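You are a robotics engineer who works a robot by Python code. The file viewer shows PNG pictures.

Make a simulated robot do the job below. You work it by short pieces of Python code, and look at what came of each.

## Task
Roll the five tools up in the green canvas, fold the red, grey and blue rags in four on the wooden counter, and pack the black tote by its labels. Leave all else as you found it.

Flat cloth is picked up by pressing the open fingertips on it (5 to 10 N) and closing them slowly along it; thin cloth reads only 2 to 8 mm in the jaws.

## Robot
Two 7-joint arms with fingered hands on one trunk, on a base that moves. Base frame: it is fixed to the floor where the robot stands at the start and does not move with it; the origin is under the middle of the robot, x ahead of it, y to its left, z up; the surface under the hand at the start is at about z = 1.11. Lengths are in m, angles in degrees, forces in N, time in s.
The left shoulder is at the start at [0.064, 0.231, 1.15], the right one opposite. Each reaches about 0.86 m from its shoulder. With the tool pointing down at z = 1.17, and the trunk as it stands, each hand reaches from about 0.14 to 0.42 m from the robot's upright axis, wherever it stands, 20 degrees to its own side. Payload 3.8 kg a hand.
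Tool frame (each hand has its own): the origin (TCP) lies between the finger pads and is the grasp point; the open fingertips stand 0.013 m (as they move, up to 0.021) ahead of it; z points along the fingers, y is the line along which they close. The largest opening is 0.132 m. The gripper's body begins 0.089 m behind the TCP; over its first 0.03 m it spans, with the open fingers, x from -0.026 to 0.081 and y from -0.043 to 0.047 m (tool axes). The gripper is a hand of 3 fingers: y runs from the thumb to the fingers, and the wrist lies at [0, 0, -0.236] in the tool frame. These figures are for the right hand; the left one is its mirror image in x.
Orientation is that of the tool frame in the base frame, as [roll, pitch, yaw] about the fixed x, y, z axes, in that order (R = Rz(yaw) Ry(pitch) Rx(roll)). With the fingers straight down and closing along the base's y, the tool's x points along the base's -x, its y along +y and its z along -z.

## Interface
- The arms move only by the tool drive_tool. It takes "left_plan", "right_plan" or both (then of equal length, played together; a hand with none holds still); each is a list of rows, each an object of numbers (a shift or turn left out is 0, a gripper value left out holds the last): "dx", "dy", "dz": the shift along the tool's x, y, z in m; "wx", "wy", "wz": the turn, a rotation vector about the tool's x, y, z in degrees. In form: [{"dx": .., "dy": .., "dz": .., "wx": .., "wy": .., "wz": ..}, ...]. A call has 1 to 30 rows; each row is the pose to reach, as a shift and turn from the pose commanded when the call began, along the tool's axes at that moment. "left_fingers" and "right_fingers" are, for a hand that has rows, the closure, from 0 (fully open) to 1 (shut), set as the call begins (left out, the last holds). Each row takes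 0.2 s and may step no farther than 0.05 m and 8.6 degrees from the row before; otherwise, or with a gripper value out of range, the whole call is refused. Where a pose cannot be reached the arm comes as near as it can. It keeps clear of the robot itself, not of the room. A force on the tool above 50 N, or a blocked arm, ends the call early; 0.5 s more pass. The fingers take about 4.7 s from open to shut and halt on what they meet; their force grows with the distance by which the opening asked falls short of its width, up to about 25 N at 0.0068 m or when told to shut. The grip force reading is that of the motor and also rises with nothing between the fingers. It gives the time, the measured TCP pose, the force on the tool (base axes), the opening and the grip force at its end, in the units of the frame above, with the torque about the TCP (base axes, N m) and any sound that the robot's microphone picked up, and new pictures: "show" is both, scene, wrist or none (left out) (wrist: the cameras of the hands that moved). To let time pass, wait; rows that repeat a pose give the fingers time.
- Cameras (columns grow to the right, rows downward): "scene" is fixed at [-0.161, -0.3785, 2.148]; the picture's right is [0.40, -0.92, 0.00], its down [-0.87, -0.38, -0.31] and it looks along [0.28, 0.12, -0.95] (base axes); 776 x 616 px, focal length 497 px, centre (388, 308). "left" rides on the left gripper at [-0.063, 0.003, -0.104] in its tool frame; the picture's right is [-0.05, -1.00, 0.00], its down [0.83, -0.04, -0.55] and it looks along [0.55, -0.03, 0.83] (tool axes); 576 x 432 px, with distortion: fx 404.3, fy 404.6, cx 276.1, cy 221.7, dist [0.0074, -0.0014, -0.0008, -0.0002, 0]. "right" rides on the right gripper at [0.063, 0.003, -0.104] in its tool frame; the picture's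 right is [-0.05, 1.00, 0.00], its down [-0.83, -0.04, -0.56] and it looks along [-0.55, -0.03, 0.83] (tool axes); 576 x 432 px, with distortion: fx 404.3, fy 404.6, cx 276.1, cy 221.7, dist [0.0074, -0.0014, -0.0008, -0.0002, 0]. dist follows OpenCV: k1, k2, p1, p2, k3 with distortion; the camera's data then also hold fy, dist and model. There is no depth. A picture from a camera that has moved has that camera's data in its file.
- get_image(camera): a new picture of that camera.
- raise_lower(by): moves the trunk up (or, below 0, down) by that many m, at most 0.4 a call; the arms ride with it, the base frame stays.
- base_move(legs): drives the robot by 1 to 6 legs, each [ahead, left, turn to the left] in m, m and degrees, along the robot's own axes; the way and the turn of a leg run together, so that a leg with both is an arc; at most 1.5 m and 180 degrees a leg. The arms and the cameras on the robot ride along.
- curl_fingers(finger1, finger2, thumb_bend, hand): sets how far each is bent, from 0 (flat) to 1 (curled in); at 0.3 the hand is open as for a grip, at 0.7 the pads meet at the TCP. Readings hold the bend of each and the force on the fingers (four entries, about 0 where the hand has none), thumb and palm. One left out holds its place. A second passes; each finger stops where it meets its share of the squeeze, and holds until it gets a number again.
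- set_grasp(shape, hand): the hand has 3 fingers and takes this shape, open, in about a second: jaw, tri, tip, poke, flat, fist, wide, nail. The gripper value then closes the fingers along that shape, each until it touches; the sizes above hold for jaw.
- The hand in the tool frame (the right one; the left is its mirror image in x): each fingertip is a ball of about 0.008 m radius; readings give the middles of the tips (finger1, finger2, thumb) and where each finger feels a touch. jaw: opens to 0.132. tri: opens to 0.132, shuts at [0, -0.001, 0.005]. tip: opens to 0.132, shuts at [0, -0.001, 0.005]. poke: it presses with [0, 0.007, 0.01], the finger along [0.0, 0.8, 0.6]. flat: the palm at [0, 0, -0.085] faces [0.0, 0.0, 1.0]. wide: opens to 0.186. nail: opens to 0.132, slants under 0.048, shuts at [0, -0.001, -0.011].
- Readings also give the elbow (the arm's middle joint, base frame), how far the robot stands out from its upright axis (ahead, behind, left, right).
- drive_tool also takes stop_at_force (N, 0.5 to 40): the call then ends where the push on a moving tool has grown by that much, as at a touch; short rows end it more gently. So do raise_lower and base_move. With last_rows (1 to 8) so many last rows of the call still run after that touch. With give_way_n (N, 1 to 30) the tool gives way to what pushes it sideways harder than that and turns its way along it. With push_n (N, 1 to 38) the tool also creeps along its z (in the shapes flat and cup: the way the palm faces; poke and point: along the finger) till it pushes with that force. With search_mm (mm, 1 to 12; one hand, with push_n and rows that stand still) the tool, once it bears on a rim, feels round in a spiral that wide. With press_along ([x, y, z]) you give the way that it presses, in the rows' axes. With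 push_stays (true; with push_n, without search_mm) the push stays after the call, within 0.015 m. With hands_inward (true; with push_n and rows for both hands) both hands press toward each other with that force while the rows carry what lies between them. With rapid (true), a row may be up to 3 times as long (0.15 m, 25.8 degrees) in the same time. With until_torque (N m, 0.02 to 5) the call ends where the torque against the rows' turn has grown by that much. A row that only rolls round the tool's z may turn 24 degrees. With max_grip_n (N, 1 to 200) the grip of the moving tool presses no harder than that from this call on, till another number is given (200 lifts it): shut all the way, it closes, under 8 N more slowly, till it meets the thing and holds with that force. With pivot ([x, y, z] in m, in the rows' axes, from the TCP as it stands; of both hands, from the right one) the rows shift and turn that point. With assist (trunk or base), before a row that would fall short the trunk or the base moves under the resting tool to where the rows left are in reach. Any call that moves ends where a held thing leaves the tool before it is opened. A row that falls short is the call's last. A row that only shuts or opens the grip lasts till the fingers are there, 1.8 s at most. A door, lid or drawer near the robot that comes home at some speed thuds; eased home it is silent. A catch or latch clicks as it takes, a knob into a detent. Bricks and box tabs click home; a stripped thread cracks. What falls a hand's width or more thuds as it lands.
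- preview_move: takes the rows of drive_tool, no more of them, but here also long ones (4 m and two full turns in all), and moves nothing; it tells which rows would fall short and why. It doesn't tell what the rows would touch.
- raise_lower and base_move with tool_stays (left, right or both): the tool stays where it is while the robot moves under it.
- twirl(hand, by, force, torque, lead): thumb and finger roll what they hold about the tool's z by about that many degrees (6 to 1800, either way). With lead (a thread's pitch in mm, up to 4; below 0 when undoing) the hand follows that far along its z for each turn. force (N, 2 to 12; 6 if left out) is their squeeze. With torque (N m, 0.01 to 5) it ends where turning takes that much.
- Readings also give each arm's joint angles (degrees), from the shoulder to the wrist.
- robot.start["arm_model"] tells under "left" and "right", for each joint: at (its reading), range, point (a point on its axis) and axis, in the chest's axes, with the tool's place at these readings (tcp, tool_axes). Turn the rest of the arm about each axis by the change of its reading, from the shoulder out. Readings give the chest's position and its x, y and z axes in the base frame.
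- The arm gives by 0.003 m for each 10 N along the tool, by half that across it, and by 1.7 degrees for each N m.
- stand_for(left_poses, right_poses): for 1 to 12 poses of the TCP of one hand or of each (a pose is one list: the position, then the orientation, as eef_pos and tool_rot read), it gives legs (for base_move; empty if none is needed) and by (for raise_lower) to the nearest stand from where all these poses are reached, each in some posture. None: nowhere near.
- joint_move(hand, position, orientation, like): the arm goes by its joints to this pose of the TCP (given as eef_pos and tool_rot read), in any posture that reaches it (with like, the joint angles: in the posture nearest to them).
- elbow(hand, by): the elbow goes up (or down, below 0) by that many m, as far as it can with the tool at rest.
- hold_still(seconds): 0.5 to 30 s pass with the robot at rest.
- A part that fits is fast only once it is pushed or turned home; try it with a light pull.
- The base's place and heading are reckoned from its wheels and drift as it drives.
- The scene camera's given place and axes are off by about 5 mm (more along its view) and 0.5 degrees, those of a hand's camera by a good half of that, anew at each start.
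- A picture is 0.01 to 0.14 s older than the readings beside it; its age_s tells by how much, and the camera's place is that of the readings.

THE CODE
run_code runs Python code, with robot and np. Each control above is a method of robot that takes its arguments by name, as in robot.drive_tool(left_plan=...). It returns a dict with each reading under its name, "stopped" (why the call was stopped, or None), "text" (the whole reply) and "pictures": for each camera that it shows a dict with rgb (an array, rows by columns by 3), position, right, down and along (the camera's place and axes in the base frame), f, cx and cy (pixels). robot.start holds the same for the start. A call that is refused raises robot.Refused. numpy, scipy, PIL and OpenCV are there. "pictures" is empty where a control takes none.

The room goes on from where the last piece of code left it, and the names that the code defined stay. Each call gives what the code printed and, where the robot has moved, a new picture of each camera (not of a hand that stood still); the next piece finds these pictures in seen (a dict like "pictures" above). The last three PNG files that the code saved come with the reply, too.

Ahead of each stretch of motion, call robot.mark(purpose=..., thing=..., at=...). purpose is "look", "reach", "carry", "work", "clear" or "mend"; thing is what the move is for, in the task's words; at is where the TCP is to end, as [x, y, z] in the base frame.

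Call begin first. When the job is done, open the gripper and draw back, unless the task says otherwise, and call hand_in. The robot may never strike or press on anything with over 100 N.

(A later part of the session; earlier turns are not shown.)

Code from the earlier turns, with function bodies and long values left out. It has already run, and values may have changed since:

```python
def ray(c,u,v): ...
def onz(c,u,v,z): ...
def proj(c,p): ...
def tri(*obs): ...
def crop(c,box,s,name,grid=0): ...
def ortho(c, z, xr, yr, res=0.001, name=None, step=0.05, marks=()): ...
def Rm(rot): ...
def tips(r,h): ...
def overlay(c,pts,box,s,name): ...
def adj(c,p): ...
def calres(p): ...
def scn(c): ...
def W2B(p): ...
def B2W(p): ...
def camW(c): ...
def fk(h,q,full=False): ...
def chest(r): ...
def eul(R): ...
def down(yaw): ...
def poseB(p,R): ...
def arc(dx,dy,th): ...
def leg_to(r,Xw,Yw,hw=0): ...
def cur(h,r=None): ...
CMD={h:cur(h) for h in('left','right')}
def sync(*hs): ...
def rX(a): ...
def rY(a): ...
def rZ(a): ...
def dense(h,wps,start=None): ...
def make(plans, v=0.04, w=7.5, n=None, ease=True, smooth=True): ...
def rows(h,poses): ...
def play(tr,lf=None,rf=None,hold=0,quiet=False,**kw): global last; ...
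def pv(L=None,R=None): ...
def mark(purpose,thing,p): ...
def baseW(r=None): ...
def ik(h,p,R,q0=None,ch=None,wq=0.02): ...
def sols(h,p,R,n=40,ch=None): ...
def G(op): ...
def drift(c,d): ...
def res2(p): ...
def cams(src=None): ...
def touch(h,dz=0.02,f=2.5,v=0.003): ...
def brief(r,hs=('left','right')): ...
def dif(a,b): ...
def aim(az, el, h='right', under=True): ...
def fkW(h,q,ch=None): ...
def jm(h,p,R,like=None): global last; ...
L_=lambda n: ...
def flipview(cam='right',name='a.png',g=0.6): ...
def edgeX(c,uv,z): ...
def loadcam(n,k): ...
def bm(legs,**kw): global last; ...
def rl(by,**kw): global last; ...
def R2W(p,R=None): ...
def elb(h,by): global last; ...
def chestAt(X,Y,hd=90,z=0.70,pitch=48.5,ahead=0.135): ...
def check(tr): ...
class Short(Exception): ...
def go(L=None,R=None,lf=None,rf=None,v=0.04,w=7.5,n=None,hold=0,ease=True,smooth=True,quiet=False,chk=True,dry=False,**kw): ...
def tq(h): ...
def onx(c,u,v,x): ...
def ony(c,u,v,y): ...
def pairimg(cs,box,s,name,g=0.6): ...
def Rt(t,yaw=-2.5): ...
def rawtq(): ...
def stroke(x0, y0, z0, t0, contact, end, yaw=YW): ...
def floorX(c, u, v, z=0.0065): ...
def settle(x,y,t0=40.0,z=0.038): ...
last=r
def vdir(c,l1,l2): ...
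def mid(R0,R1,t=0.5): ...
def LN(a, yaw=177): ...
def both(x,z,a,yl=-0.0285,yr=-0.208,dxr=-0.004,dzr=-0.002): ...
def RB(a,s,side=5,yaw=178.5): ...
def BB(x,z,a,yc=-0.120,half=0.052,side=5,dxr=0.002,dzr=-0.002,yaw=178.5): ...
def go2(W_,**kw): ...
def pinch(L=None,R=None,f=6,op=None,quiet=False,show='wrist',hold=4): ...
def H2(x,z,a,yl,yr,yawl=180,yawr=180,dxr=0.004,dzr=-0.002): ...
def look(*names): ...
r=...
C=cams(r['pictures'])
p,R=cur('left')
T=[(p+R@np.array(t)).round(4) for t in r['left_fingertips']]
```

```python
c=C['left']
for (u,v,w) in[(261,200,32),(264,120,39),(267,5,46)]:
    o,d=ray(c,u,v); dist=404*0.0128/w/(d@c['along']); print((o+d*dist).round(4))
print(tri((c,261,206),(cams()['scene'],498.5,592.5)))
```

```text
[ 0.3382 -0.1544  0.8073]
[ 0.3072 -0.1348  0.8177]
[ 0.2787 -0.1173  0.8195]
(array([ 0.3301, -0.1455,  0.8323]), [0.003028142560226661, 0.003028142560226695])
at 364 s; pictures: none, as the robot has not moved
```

```python
r=go(L=[np.array([0.319,-0.142,0.8175])],v=0.012,quiet=True)
r=go(L=[None],lf=1.0,n=1,hold=3,max_grip_n=10)
r=go(L=[np.array([0.322,-0.142,0.85])],v=0.015,show='wrist')
```

```text
t=367.4 
  L p=[ 0.3186 -0.142   0.8181] z=[ 0. -0. -1.] y=[-0.53 -0.85  0.  ] F=[ 0.  -0.4  1.7] open=0.0060 grip=4.7 ff=[2.1, 3.7, 0.0, 0.1, 5.0] q=[107, 27, -88, 64, -85, 76, 119]
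t=368.3 STOPPED: stopped in row 4 (left hand): the held thing left the tool; the commanded pose is now the measured one 
  L p=[ 0.3215 -0.1419  0.8454] z=[-0. -0. -1.] y=[-0.53 -0.85  0.  ] F=[ 0.3 -0.1  0.3] open=0.0000 grip=0.1 ff=[0.0, 0.1, 0.0, 0.0, 0.0] q=[109, 28, -86, 65, -84, 79, 119]
at 368 s; pictures: scene, left
```

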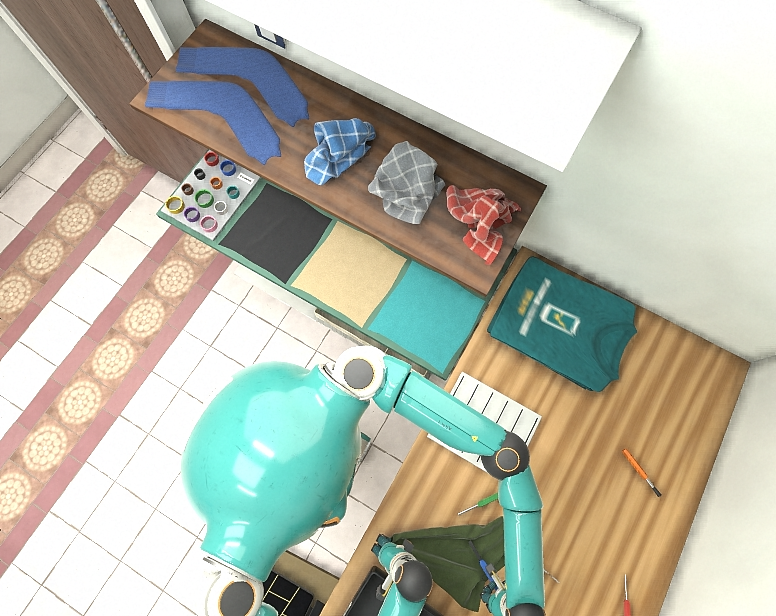

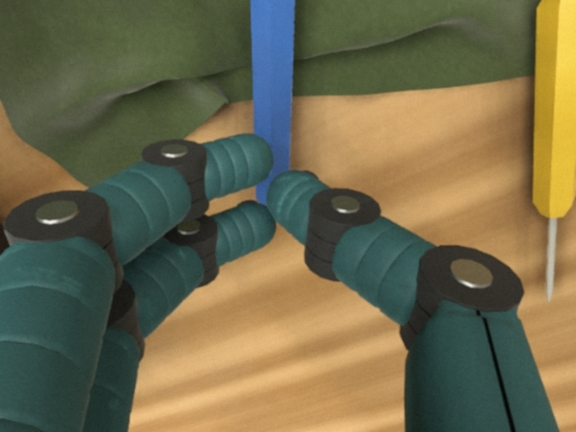

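```python
sync()
def grab(h,force=10,lift=0.0006):
    k='L' if h=='left' else 'R'; f='lf' if h=='left' else 'rf'
    r=touch(h,0.008,1.5)
    p,R=cur(h); print('touch z',p[2].round(4))
    r=go(**{k:[p+[0,0,lift]]},**{f:1.0},n=1,hold=4,max_grip_n=force,show='wrist')
    return r
r=go(L=[np.array([0.3195,-0.141,0.838])],lf=G(0.028),n=3,hold=2,quiet=True)
r=go(L=[np.array([0.3195,-0.141,0.8175])],v=0.012,quiet=True)
r=grab('left')
```

```text
t=371.8 STOPPED: stopped in row 3 (left hand): the force on the tool changed by as much as was asked; the commanded pose now li 
  L p=[ 0.3196 -0.1407  0.8135] z=[-0. -0. -1.] y=[-0.53 -0.85  0.  ] F=[ 0.4 -0.2  1.7] open=0.0280 grip=0.1 ff=[0.0, 0.1, 0.1, 0.1, 0.0] q=[107, 27, -88, 64, -85, 76, 119]
touch z 0.8135
t=374.0 
  L p=[ 0.3196 -0.1407  0.8138] z=[ 0. -0. -1.] y=[-0.53 -0.85  0.  ] F=[ 0.2 -0.4  1.1] open=0.0103 grip=9.5 ff=[4.4, 4.6, 0.1, 0.1, 9.0] q=[107, 27, -88, 64, -85, 76, 119]
at 374 s; pictures: scene, left
```

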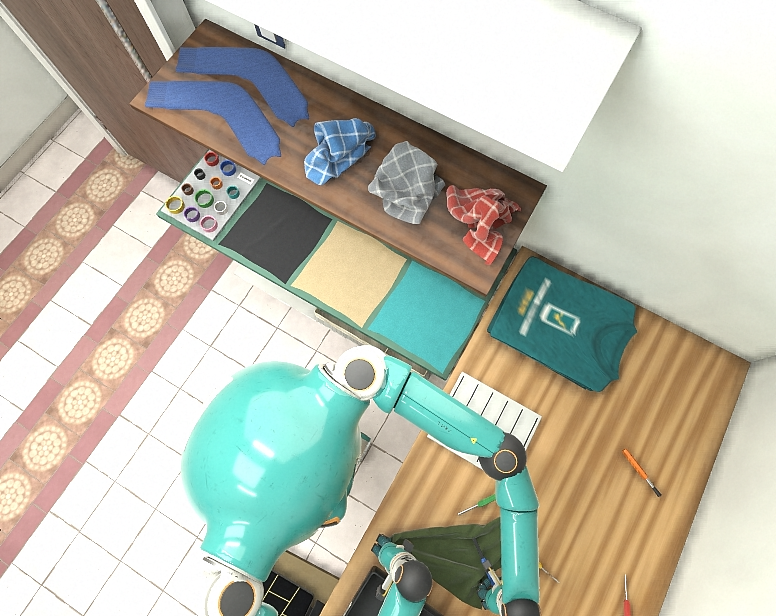

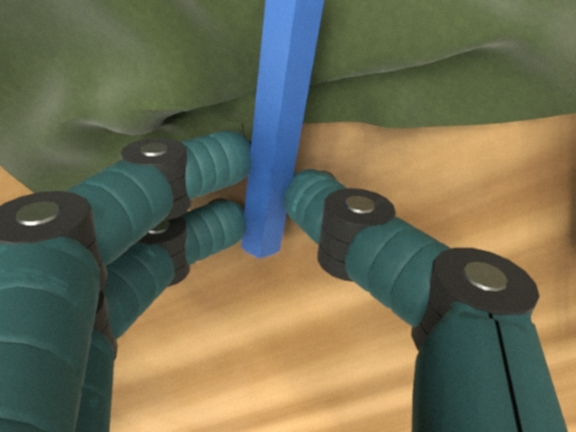

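```python
mark('mend','blue tool: aside on the counter',[0.335,0.11,0.815])
Rp=rX(-5)@down(183)
r=go(L=[(np.array([0.322,-0.14,0.845]),down(238)),(np.array([0.335,-0.02,0.875]),down(210)),(np.array([0.335,0.10,0.85]),Rp),(np.array([0.335,0.11,0.821]),Rp)],v=0.03,show='wrist')
def letgo(h,op=0.024,up=0.035,dz=0.012,f=1.2,show='wrist'):
    k='L' if h=='left' else 'R'; ff='lf' if h=='left' else 'rf'
    r=touch(h,dz,f); p,R=cur(h); print('down at',p.round(4))
    r=go(**{k:[p+[0,0,0.0003]]},**{ff:G(op)},n=1,hold=3,quiet=True)
    r=go(**{k:[p+[0,0,up]]},v=0.015,show=show)
    return r
```

```text
t=376.8 
  L p=[0.3344 0.1101 0.8201] z=[-0.   -0.08 -1.  ] y=[-1.   -0.05  0.01] F=[0.2 0.1 0.2] open=0.0103 grip=9.8 ff=[4.6, 4.3, 0.0, 0.1, 8.9] q=[95, 62, -81, 80, -83, 73, 42]
at 377 s; pictures: scene, left
```

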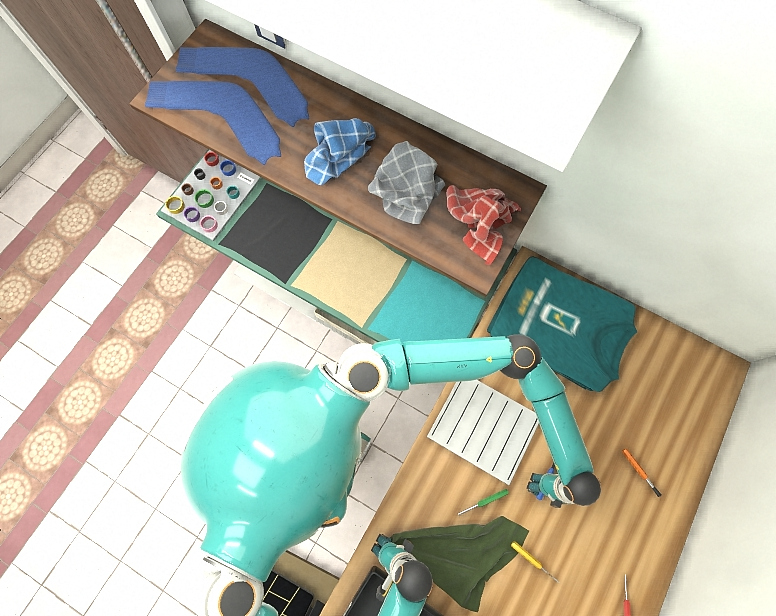

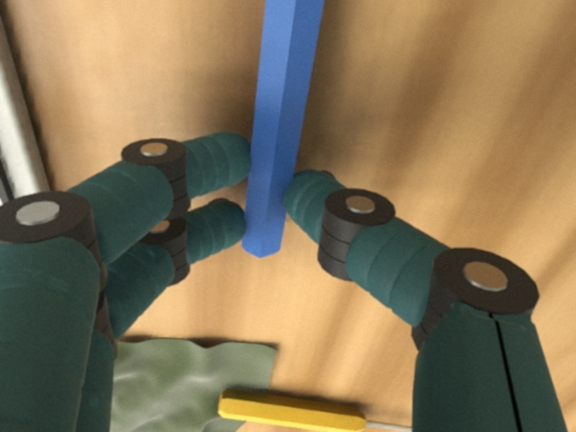

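```python
r=letgo('left',show='none')
mark('mend','green canvas: draw it off the yellow tool',[0.018,-0.19,0.825])
r=go(R=[(np.array([0.016,-0.187,0.825]),RB(-20,-1,0))],L=[(np.array([0.31,0.06,0.89]),down(180))],lf=G(0.036),v=0.007,show='wrist')
C=look('scene','left')
_=ortho(C['left'],0.803,(0.18,0.46),(-0.28,0.06),0.0005,'c.png',step=0.02)
```

```text
t=378.2 STOPPED: stopped in row 5 (left hand): the force on the tool changed by as much as was asked; the commanded pose now li 
  L p=[0.3348 0.1095 0.8139] z=[ 0.   -0.08 -1.  ] y=[-1.   -0.05  0.  ] F=[0.2 0.  0.4] open=0.0103 grip=9.3 ff=[5.3, 4.3, 0.1, 0.0, 9.2] q=[95, 62, -82, 80, -84, 72, 42]
down at [0.3348 0.1095 0.8139]
t=381.2 
  L p=[0.3348 0.1096 0.8491] z=[ 0.   -0.08 -1.  ] y=[-1.   -0.05  0.  ] F=[ 0.2 -0.2  0.2] open=0.0235 grip=0.0 ff=[0.0, 0.1, 0.0, 0.0, 0.0] q=[97, 64, -80, 82, -82, 76, 43]
t=383.9 
  L p=[0.3098 0.0597 0.8895] z=[-0. -0. -1.] y=[-1.  0.  0.] F=[0.4 0.  0.4] open=0.0352 grip=0.0 ff=[0.0, 0.1, 0.1, 0.0, 0.1] q=[104, 61, -80, 89, -84, 82, 52]
  R p=[ 0.016  -0.1869  0.825 ] z=[-0.35  0.01 -0.94] y=[-0.94  0.02  0.35] F=[-0.2  0.8 -1.4] open=0.0000 grip=25.0 ff=[0.1, 0.0, 0.1, 0.0, 0.0] q=[78, 41, -63, 124, 91, -97, -82]
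at 384 s; pictures: scene, right, left, c.png
```

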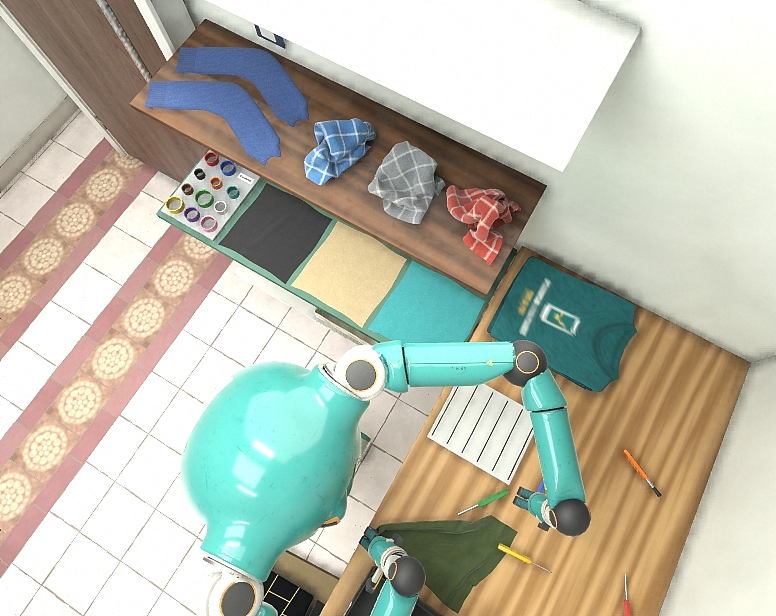

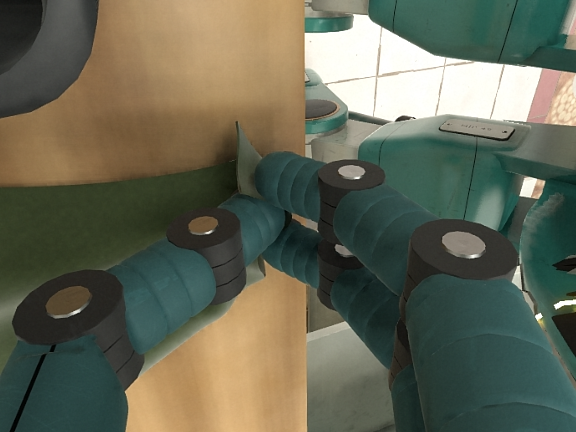

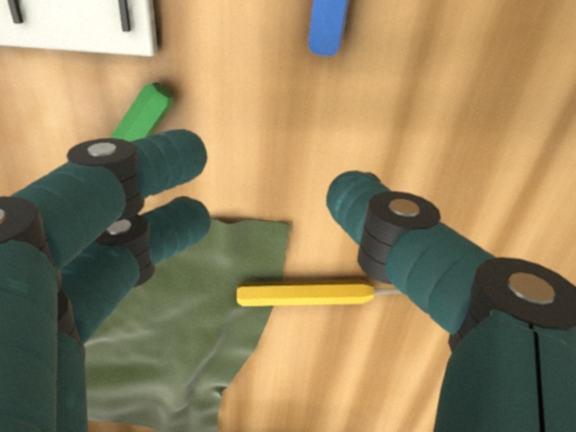

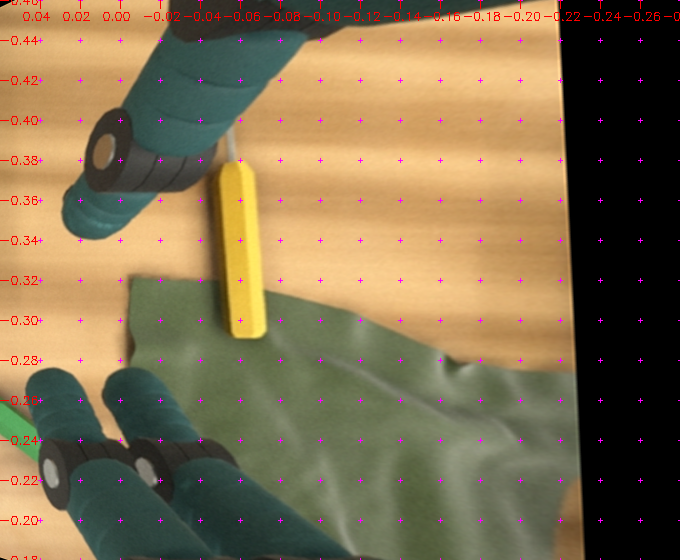

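```python
print(onz(C['left'],238,296,0.8075).round(4),onz(C['left'],373,293,0.8065).round(4))
mark('mend','yellow tool: off the canvas',[0.345,-0.058,0.814])
r=go(R=[np.array([0.018,-0.187,0.823])],rf=G(0.036),n=2,hold=2,quiet=True)
r=go(L=[(np.array([0.33,0.0,0.885]),down(140)),(np.array([0.343,-0.052,0.865]),down(100)),(np.array([0.345,-0.058,0.845]),down(94.5))],
     R=[(np.array([0.025,-0.187,0.865]),RB(-16,-1,0)),(np.array([0.11,-0.2,0.9]),RB(-4,-1,0)),(np.array([0.2,-0.22,0.9]),down(172))],lf=G(0.03),v=0.03,show='wrist')
C=cams(r['pictures']); p,R=cur('left'); T=[(p+R@np.array(t)).round(4) for t in r['left_fingertips']]; print(T)
_=ortho(C['left'],0.807,(0.26,0.44),(-0.14,0.02),0.0003,'c.png',step=0.02,marks=T)
```

```text
[ 0.2926 -0.0598  0.8075] [ 0.378  -0.054   0.8065]
t=388.5 
  L p=[ 0.3448 -0.0574  0.8446] z=[-0.  0. -1.] y=[-0.08  1.    0.  ] F=[ 0.5 -0.   0.2] open=0.0295 grip=0.0 ff=[0.1, 0.0, 0.1, 0.0, 0.0] q=[103, 38, -80, 69, -89, 82, -31]
  R p=[ 0.2    -0.2202  0.8997] z=[-0.  0. -1.] y=[-0.99  0.13  0.  ] F=[-0.   0.2 -1.6] open=0.0360 grip=0.1 ff=[0.0, 0.0, 0.0, 0.1, 0.0] q=[92, 49, -60, 109, 86, -99, -95]
[array([ 0.355 , -0.0333,  0.8393]), array([ 0.3318, -0.035 ,  0.8378]), array([ 0.3471, -0.0812,  0.8404])]
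at 388 s; pictures: scene, right, left, c.png
```

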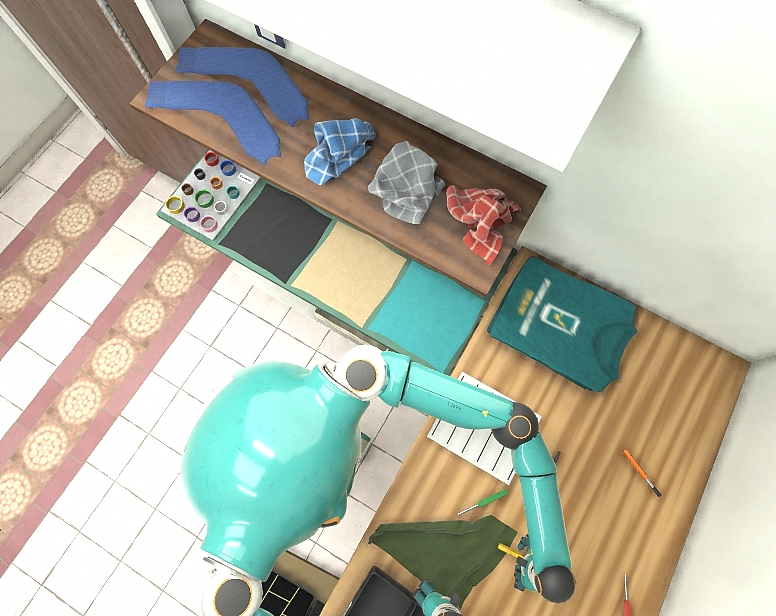

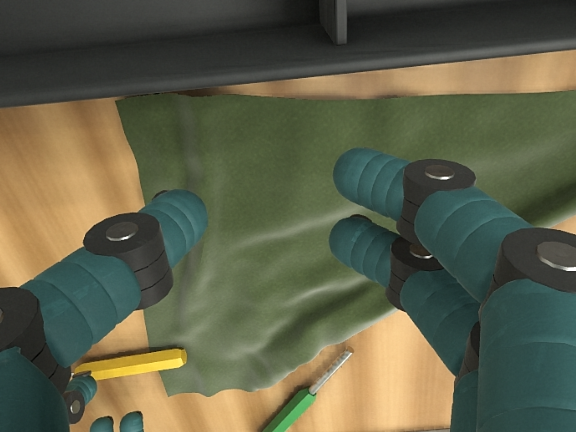

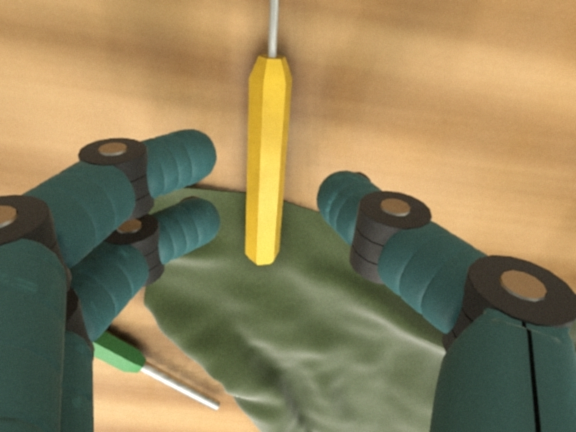

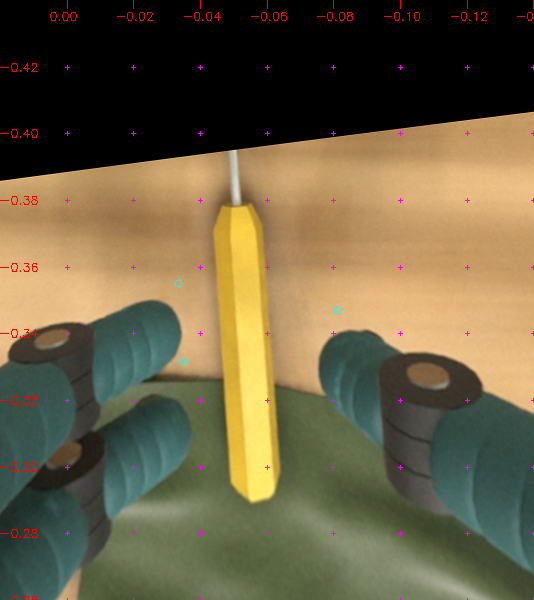

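```python
r=go(L=[np.array([0.35,-0.0532,0.8175])],v=0.012,quiet=True)
r=grab('left')
```

```text
t=390.8 STOPPED: stopped in row 3 (left hand): the force on the tool changed by as much as was asked; the commanded pose now li 
  L p=[ 0.3502 -0.053   0.8129] z=[-0.  0. -1.] y=[-0.08  1.    0.  ] F=[ 0.4 -0.1  0.4] open=0.0297 grip=0.0 ff=[0.2, 0.0, 0.0, 0.1, 0.0] q=[101, 36, -81, 66, -90, 80, -33]
touch z 0.8129
t=392.9 
  L p=[ 0.3503 -0.0527  0.8132] z=[-0.  0. -1.] y=[-0.08  1.    0.  ] F=[0.3 0.  0.3] open=0.0105 grip=10.4 ff=[4.3, 4.5, 0.0, 0.0, 8.5] q=[101, 37, -81, 66, -90, 80, -33]
at 393 s; pictures: scene, left
```

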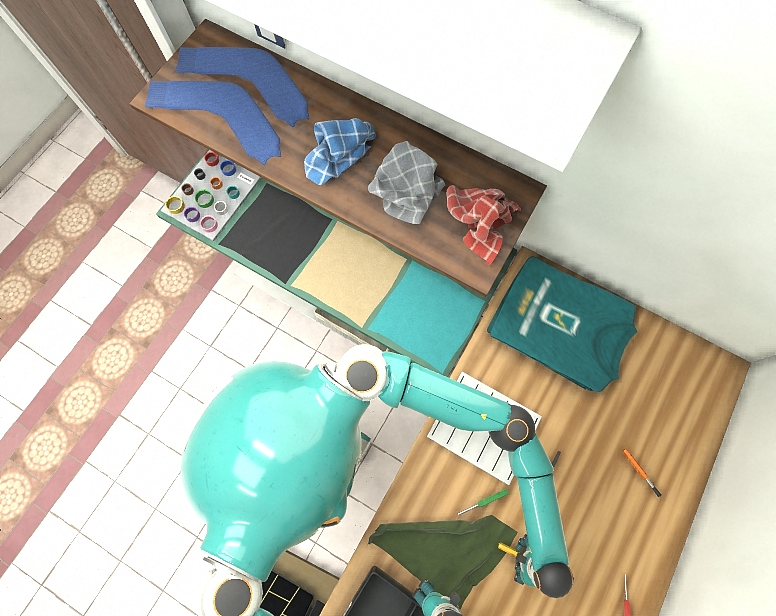

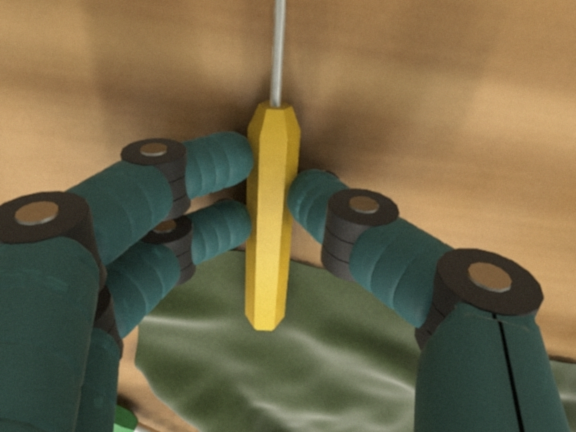

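```python
mark('mend','yellow tool: aside on the counter',[0.402,0.09,0.814])
r=go(L=[(np.array([0.353,-0.05,0.84]),down(94)),(np.array([0.39,0.05,0.85]),down(60)),(np.array([0.402,0.09,0.835]),down(45)),(np.array([0.402,0.09,0.818]),down(45))],v=0.03,quiet=True)
r=letgo('left',show='none')
mark('mend','far corners of the green canvas',[0.3,-0.03,0.84])
r=go(L=[(np.array([0.36,0.05,0.875]),down(100)),(np.array([0.30,-0.015,0.865]),down(178))],R=[(np.array([0.225,-0.215,0.885]),down(172)),(np.array([0.25,-0.21,0.865]),down(172))],lf=G(0.034),rf=G(0.034),v=0.03,show='wrist')
C=cams(r['pictures'])
for h in('left','right'):
    p,R=cur(h); T=[(p+R@np.array(t)).round(4) for t in r[h+'_fingertips']]; print(T)
    _=ortho(C[h],0.803,(0.17,0.38),(-0.28,0.04),0.0005,h+'.png',step=0.02,marks=T)
```

```text
t=396.6 STOPPED: stopped in row 4 (left hand): the force on the tool changed by as much as was asked; the commanded pose now li 
  L p=[0.4015 0.0902 0.8121] z=[ 0. -0. -1.] y=[ 0.71  0.71 -0.  ] F=[ 0.  -0.1  0.6] open=0.0105 grip=9.9 ff=[4.5, 4.9, 0.0, 0.1, 8.8] q=[97, 46, -78, 54, -88, 80, -105]
down at [0.4015 0.0902 0.8121]
t=399.6 
  L p=[0.402  0.0899 0.8471] z=[ 0. -0. -1.] y=[ 0.71  0.71 -0.  ] F=[ 0.4 -0.2  0.2] open=0.0235 grip=0.1 ff=[0.1, 0.0, 0.0, 0.1, 0.0] q=[100, 48, -77, 56, -87, 83, -104]
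t=403.8 
  L p=[ 0.3002 -0.0149  0.8651] z=[-0.  0. -1.] y=[-1.    0.03  0.  ] F=[ 0.6 -0.1  0.2] open=0.0335 grip=0.1 ff=[0.0, 0.0, 0.0, 0.0, 0.0] q=[103, 51, -79, 88, -88, 83, 59]
  R p=[ 0.2499 -0.21    0.8644] z=[-0. -0. -1.] y=[-0.99  0.13  0.  ] F=[-0.2  0.6 -1.5] open=0.0340 grip=0.0 ff=[0.0, 0.1, 0.0, 0.1, 0.0] q=[92, 43, -62, 96, 81, -95, -103]
[array([ 0.2744, -0.0023,  0.8606]), array([ 0.2747, -0.0264,  0.8602]), array([ 0.3259, -0.0156,  0.8616])]
[array([ 0.2235, -0.2181,  0.8595]), array([ 0.2267, -0.1953,  0.8595]), array([ 0.2755, -0.2129,  0.8603])]
at 404 s; pictures: scene, right, left, left.png, right.png
```

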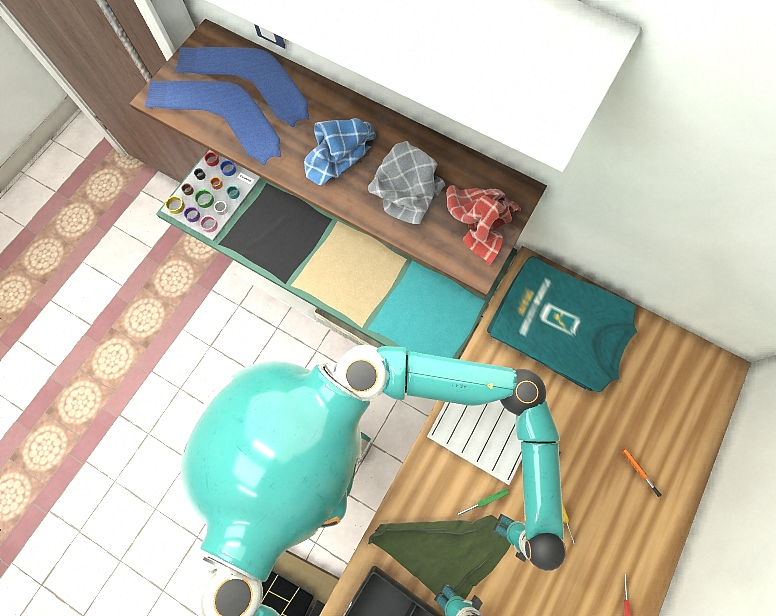

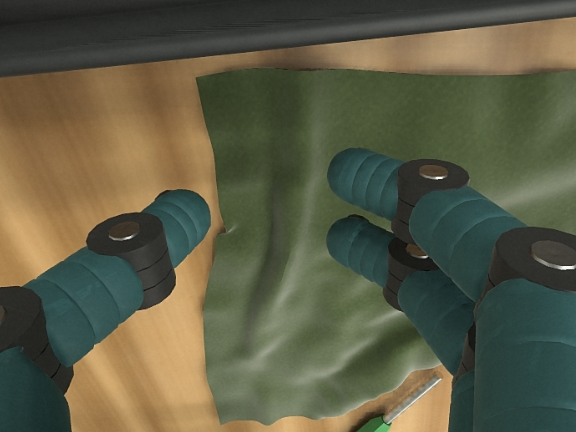

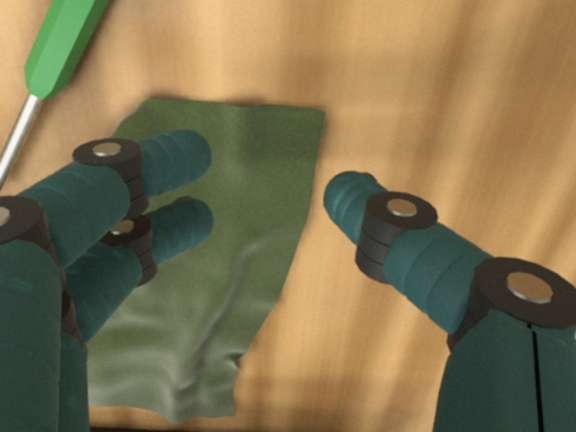

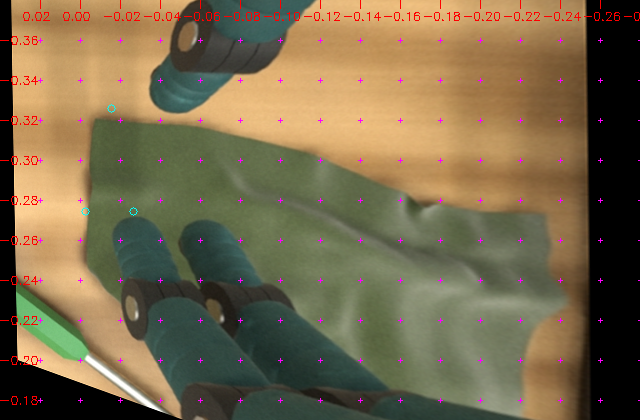

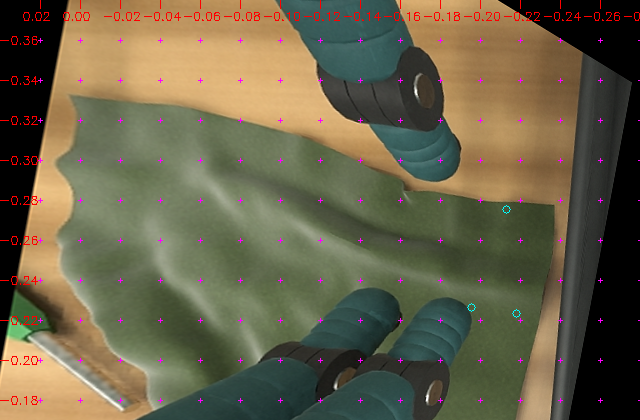

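```python
PL=np.array([0.2885,-0.028,0.817]); PR=np.array([0.248,-0.211,0.815])
r=go(L=[(PL+[0.002,0.001,0.012],down(176)),(PL,down(176))],R=[(PR+[0,0,0.012],down(173)),(PR,down(173))],v=0.02,quiet=True)
r=pinch(True,True,f=7,hold=5)
```

```text
pressed {'left': np.float64(0.8129), 'right': np.float64(0.811)} {'left': 9.1, 'right': 9.6}
t=409.5 
  L p=[ 0.2886 -0.0287  0.8131] z=[ 0. -0. -1.] y=[-1.    0.07 -0.  ] F=[ 0.8 -0.3  7.8] open=0.0000 grip=25.2 ff=[0.1, 0.1, 0.0, 0.0, 0.1] q=[98, 47, -81, 88, -92, 78, 60]
  R p=[ 0.2485 -0.2099  0.8108] z=[ 0.01 -0.   -1.  ] y=[-0.99  0.12 -0.01] F=[ 1.3 -0.2  6.8] open=0.0000 grip=24.4 ff=[0.1, 0.1, 0.1, 0.0, 2.7] q=[87, 42, -65, 94, 76, -91, -105]
at 410 s; pictures: scene, right, left
```

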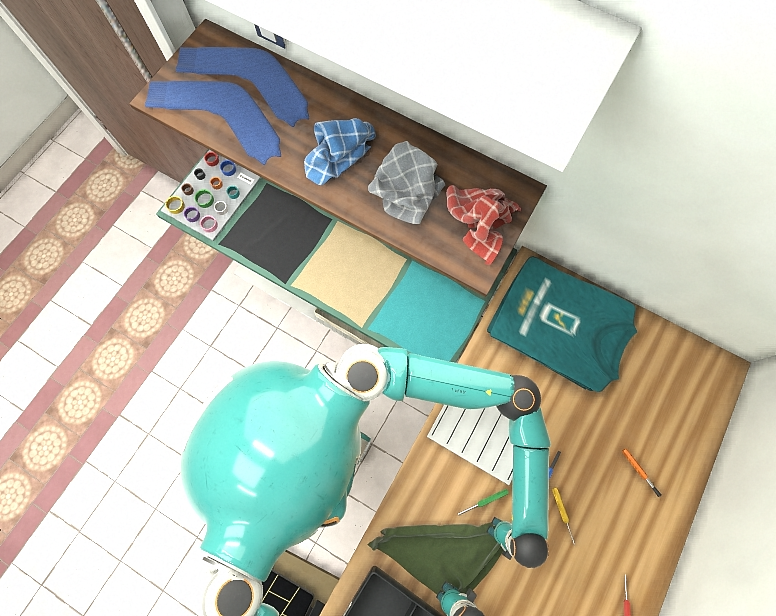

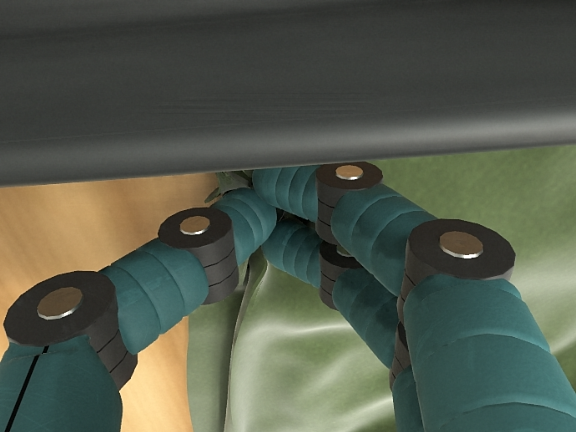

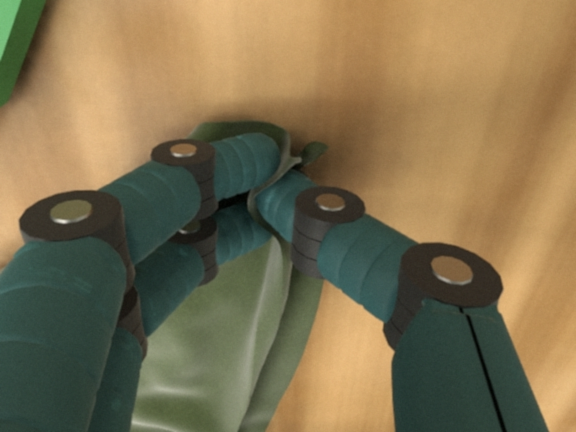

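```python
mark('mend','green canvas: shake out and lay flat',[0.13,-0.215,1.12])
W_=[((np.array([0.275,-0.026,0.86]),LN(3,175)),(np.array([0.245,-0.213,0.858]),LN(3,174))),
    H2(0.22,0.96,10,-0.024,-0.216,176,176,dxr=-0.015),H2(0.17,1.06,16,-0.022,-0.216,177,177,dxr=-0.005),H2(0.14,1.125,18,-0.021,-0.216,177,177,dxr=-0.004)]
r=go2(W_,v=0.03,hold=2,show='wrist')
```

```text
t=412.7 
  L p=[ 0.139  -0.021   1.1243] z=[ 0.31 -0.01 -0.95] y=[-0.95  0.05 -0.31] F=[ 0.2 -4.   0. ] open=0.0000 grip=25.1 ff=[0.0, 0.0, 0.1, 0.1, 0.0] q=[130, 67, -63, 125, -71, 98, 88]
  R p=[ 0.1351 -0.2164  1.1215] z=[ 0.31 -0.01 -0.95] y=[-0.95  0.05 -0.31] F=[ 0.3  4.1 -1.6] open=0.0000 grip=24.8 ff=[0.1, 0.0, 0.0, 0.0, 0.0] q=[128, 60, -61, 122, 107, -101, -84]
at 413 s; pictures: scene, right, left
```

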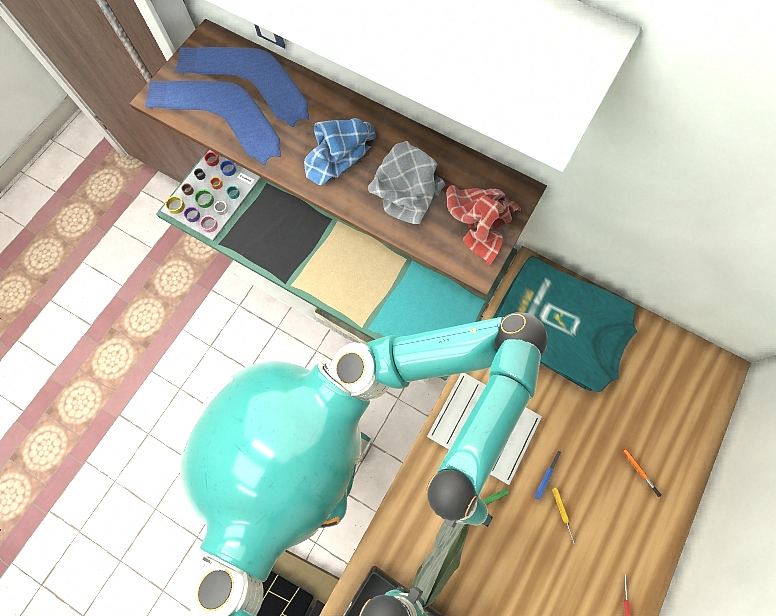

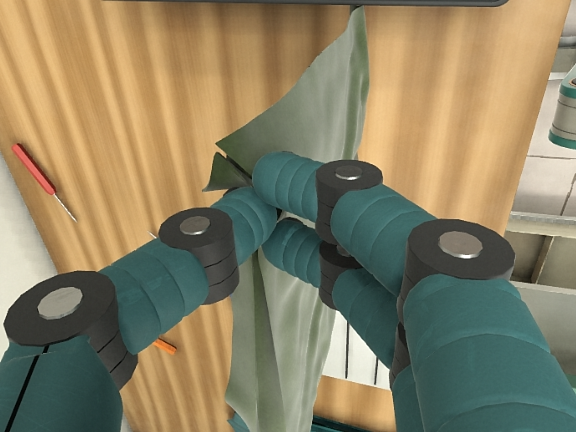

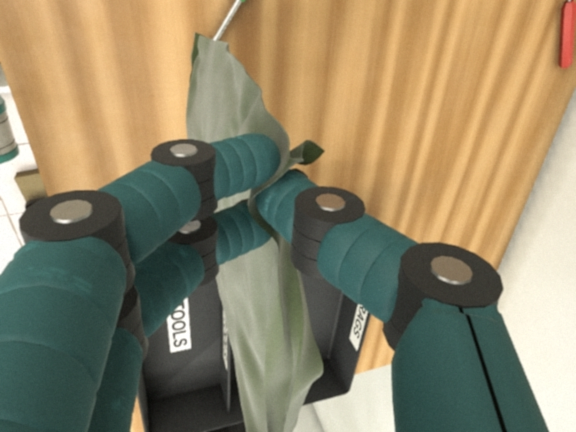

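```python
def HH(x,z,a): return H2(x,z,a,-0.016,-0.2105,177,177,dxr=-0.006)
for uv,k in(((360,7),'right'),((197,34),'left')):
    c=cams()[k]; print([onz(c,*uv,z).round(3) for z in(0.82,0.85)])
W1=[HH(0.09,1.125,8),HH(0.05,1.112,0)]
W2=[HH(0.08,1.065,0),HH(0.17,0.975,2),HH(0.26,0.885,4),HH(0.32,0.84,4),HH(0.34,0.826,3)]
ok=go2(W1+W2,v=0.02,dry=True)
if ok:
    r=go2(W1,v=0.015,hold=1,quiet=True)
    r=go2(W2,v=0.02,show='wrist')
```

```text
[array([ 0.153, -0.234,  0.82 ]), array([ 0.149, -0.238,  0.85 ])]
[array([ 0.164, -0.026,  0.82 ]), array([ 0.16, -0.02,  0.85])]
dry True 27
t=421.4 
  L p=[ 0.3401 -0.0156  0.8248] z=[ 0.05 -0.   -1.  ] y=[-1.    0.05 -0.05] F=[ 0.1 -1.1  0.2] open=0.0000 grip=25.1 ff=[0.0, 0.0, 0.1, 0.0, 0.1] q=[99, 46, -80, 78, -93, 78, 53]
  R p=[ 0.3323 -0.2106  0.8214] z=[ 0.05 -0.   -1.  ] y=[-1.    0.04 -0.05] F=[ 0.3  1.  -1.5] open=0.0000 grip=25.6 ff=[0.1, 0.0, 0.0, 0.1, 0.0] q=[100, 39, -79, 74, 86, -80, -121]
at 421 s; pictures: scene, right, left
```

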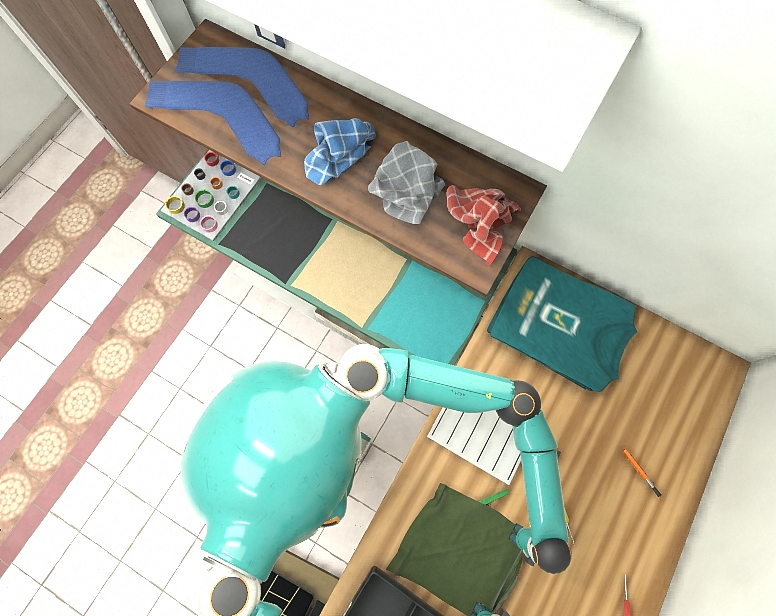

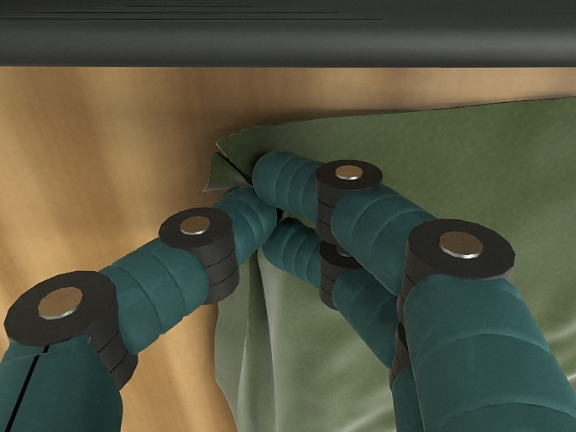

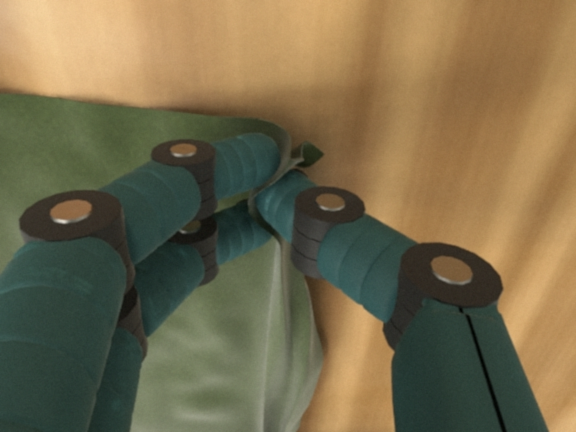

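```python
def unpinch(L=False,R=False,op=0.04,f=4,hold=6):
    kw={}
    if L: kw['L']=[None]
    if R: kw['R']=[None]
    r=go(**kw,n=1,hold=2,push_n=f,quiet=True)
    print('pressed',[(cur(h)[0][2].round(4),r[h+'_wrist_force'][2]) for h,u in(('left',L),('right',R)) if u])
    r=go(**kw,lf=G(op) if L else None,rf=G(op) if R else None,n=1,hold=hold,push_n=f,quiet=True)
    for h,u in(('left',L),('right',R)):
        if u: p,Rr=CMD[h]; CMD[h]=(p+Rr[:,2]*0.0003*abs(r[h+'_wrist_force'][2]),Rr)
    return r
r=go2([H2(0.336,0.817,0,-0.016,-0.2105,177,177,dxr=-0.006)],v=0.005,quiet=True)
r=unpinch(True,True,op=0.04); brief(r)
mark('clear','green canvas',[0.3,-0.25,0.92])
r=go2([H2(0.336,0.85,0,-0.016,-0.2105,177,177,dxr=-0.006)],v=0.015,quiet=True)
r=go(L=[(np.array([0.27,0.045,0.89]),down(150))],R=[(np.array([0.27,-0.25,0.93]),down(180))],lf=G(0.03),rf=G(0.03),v=0.03,show='wrist'); sync()
C=look()
ortho(C['scene'],0.803,(0.0,0.48),(-0.28,0.24),0.0007,'a.png',step=0.04)
_=ortho(C['right'],0.803,(0.02,0.42),(-0.28,0.1),0.0007,'b.png',step=0.04)
```

```text
pressed [(np.float64(0.8131), 1.8), (np.float64(0.8124), 2.1)]
t=425.9 
  L p=[ 0.336  -0.0153  0.8125] z=[ 0. -0. -1.] y=[-1.    0.05 -0.  ] F=[0.1 0.5 5.6] open=0.0278 grip=0.2 ff=[0.1, 0.0, 0.0, 0.1, 0.0] q=[98, 44, -80, 75, -91, 80, 50]
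  R p=[ 0.3295 -0.2106  0.8112] z=[-0. -0. -1.] y=[-1.    0.05 -0.  ] F=[1.7 1.1 4.7] open=0.0432 grip=0.0 ff=[0.0, 0.0, 0.0, 0.0, 0.0] q=[100, 37, -79, 70, 88, -81, -124]
t=428.6 
  L p=[0.2698 0.0453 0.8901] z=[ 0. -0. -1.] y=[-0.87  0.5  -0.  ] F=[ 0.5 -0.2  0.5] open=0.0302 grip=0.0 ff=[0.0, 0.1, 0.0, 0.1, 0.1] q=[100, 63, -75, 100, -87, 85, 30]
  R p=[ 0.2696 -0.2513  0.9291] z=[ 0. -0. -1.] y=[-1.  0. -0.] F=[ 0.3  0.1 -1.8] open=0.0297 grip=0.1 ff=[0.0, 0.0, 0.0, 0.0, 0.0] q=[106, 53, -73, 94, 95, -90, -117]
at 429 s; pictures: scene, right, left, a.png, b.png
```

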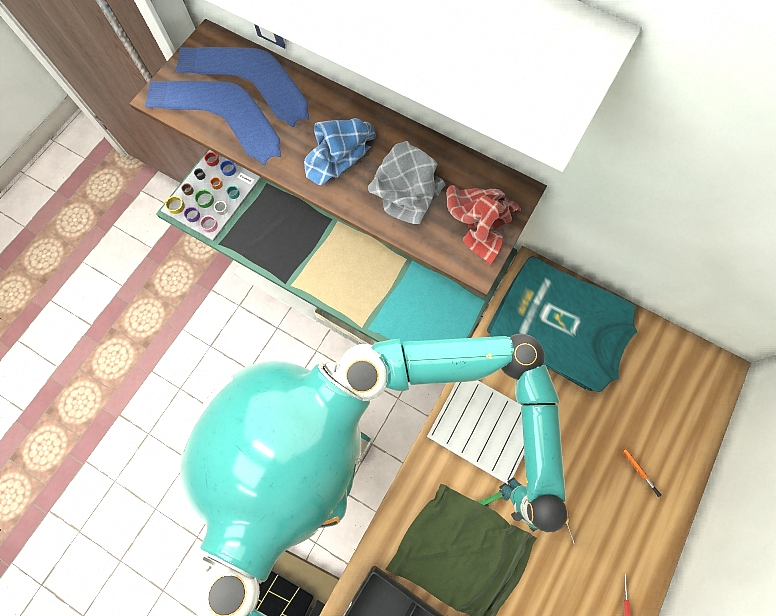

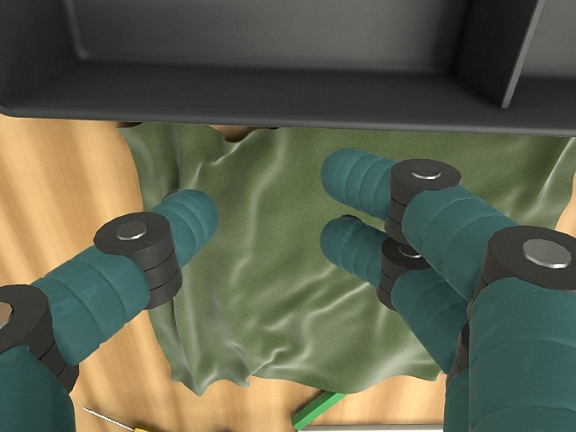

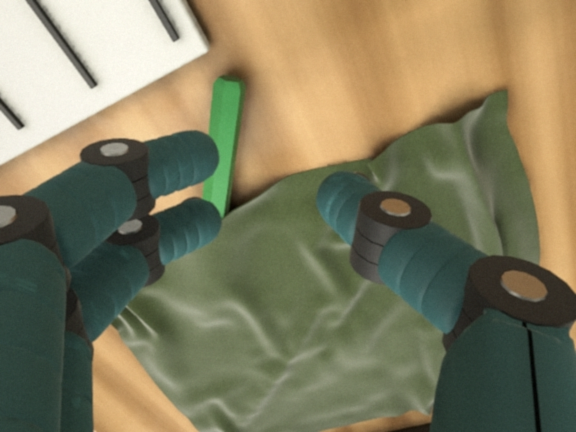

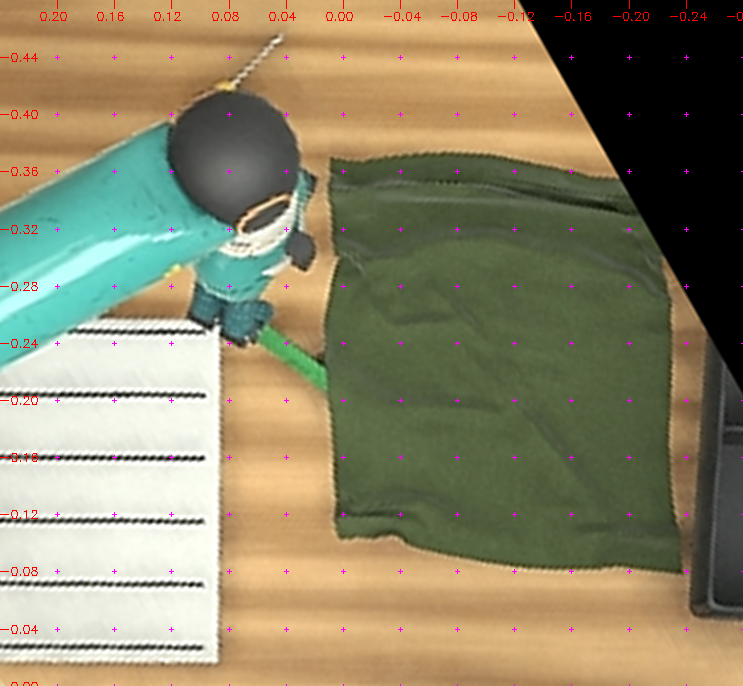

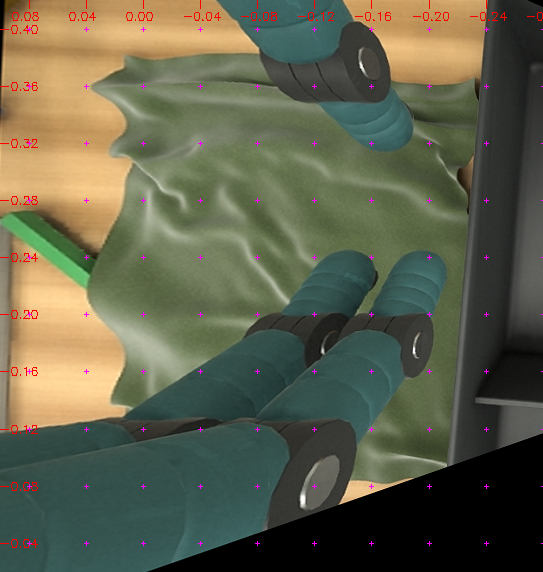

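```python
c=C['left']; e=onz(c,230,79,0.8065); s=onz(c,214,215,0.8065); print(e.round(4),s.round(4),np.degrees(np.arctan2(*(e-s)[[1,0]])))
mark('reach','green tool',[0.237,0.044,0.814])
r=go(L=[(np.array([0.24,0.044,0.86]),down(144)),(np.array([0.237,0.044,0.84]),down(142))],lf=G(0.026),v=0.022,show='wrist')
def chk(h,z=0.807,half=0.08,name='c.png'):
    global C
    C=cams(last['pictures']) if last.get('pictures') else look(h)
    p,R=cur(h); T=[(p+R@np.array(t)).round(4) for t in last[h+'_fingertips']]; print(T)
    ortho(C[h],z,(round(p[0]-half,2),round(p[0]+half,2)),(round(p[1]-half,2),round(p[1]+half,2)),half/270,name,step=0.02,marks=T)
chk('left')
```

```text
[0.2587 0.068  0.8065] [0.2136 0.0093 0.8065] 52.490425958061905
t=430.0 
  L p=[0.237  0.0436 0.8396] z=[-0.  0. -1.] y=[-0.79  0.62  0.  ] F=[ 0.3 -0.5  0.2] open=0.0260 grip=0.0 ff=[0.0, 0.0, 0.1, 0.1, 0.0] q=[95, 63, -77, 107, -92, 80, 28]
[array([0.2276, 0.0664, 0.8352]), array([0.2126, 0.0479, 0.8347]), array([0.2544, 0.03  , 0.8349])]
at 430 s; pictures: scene, left, c.png
```

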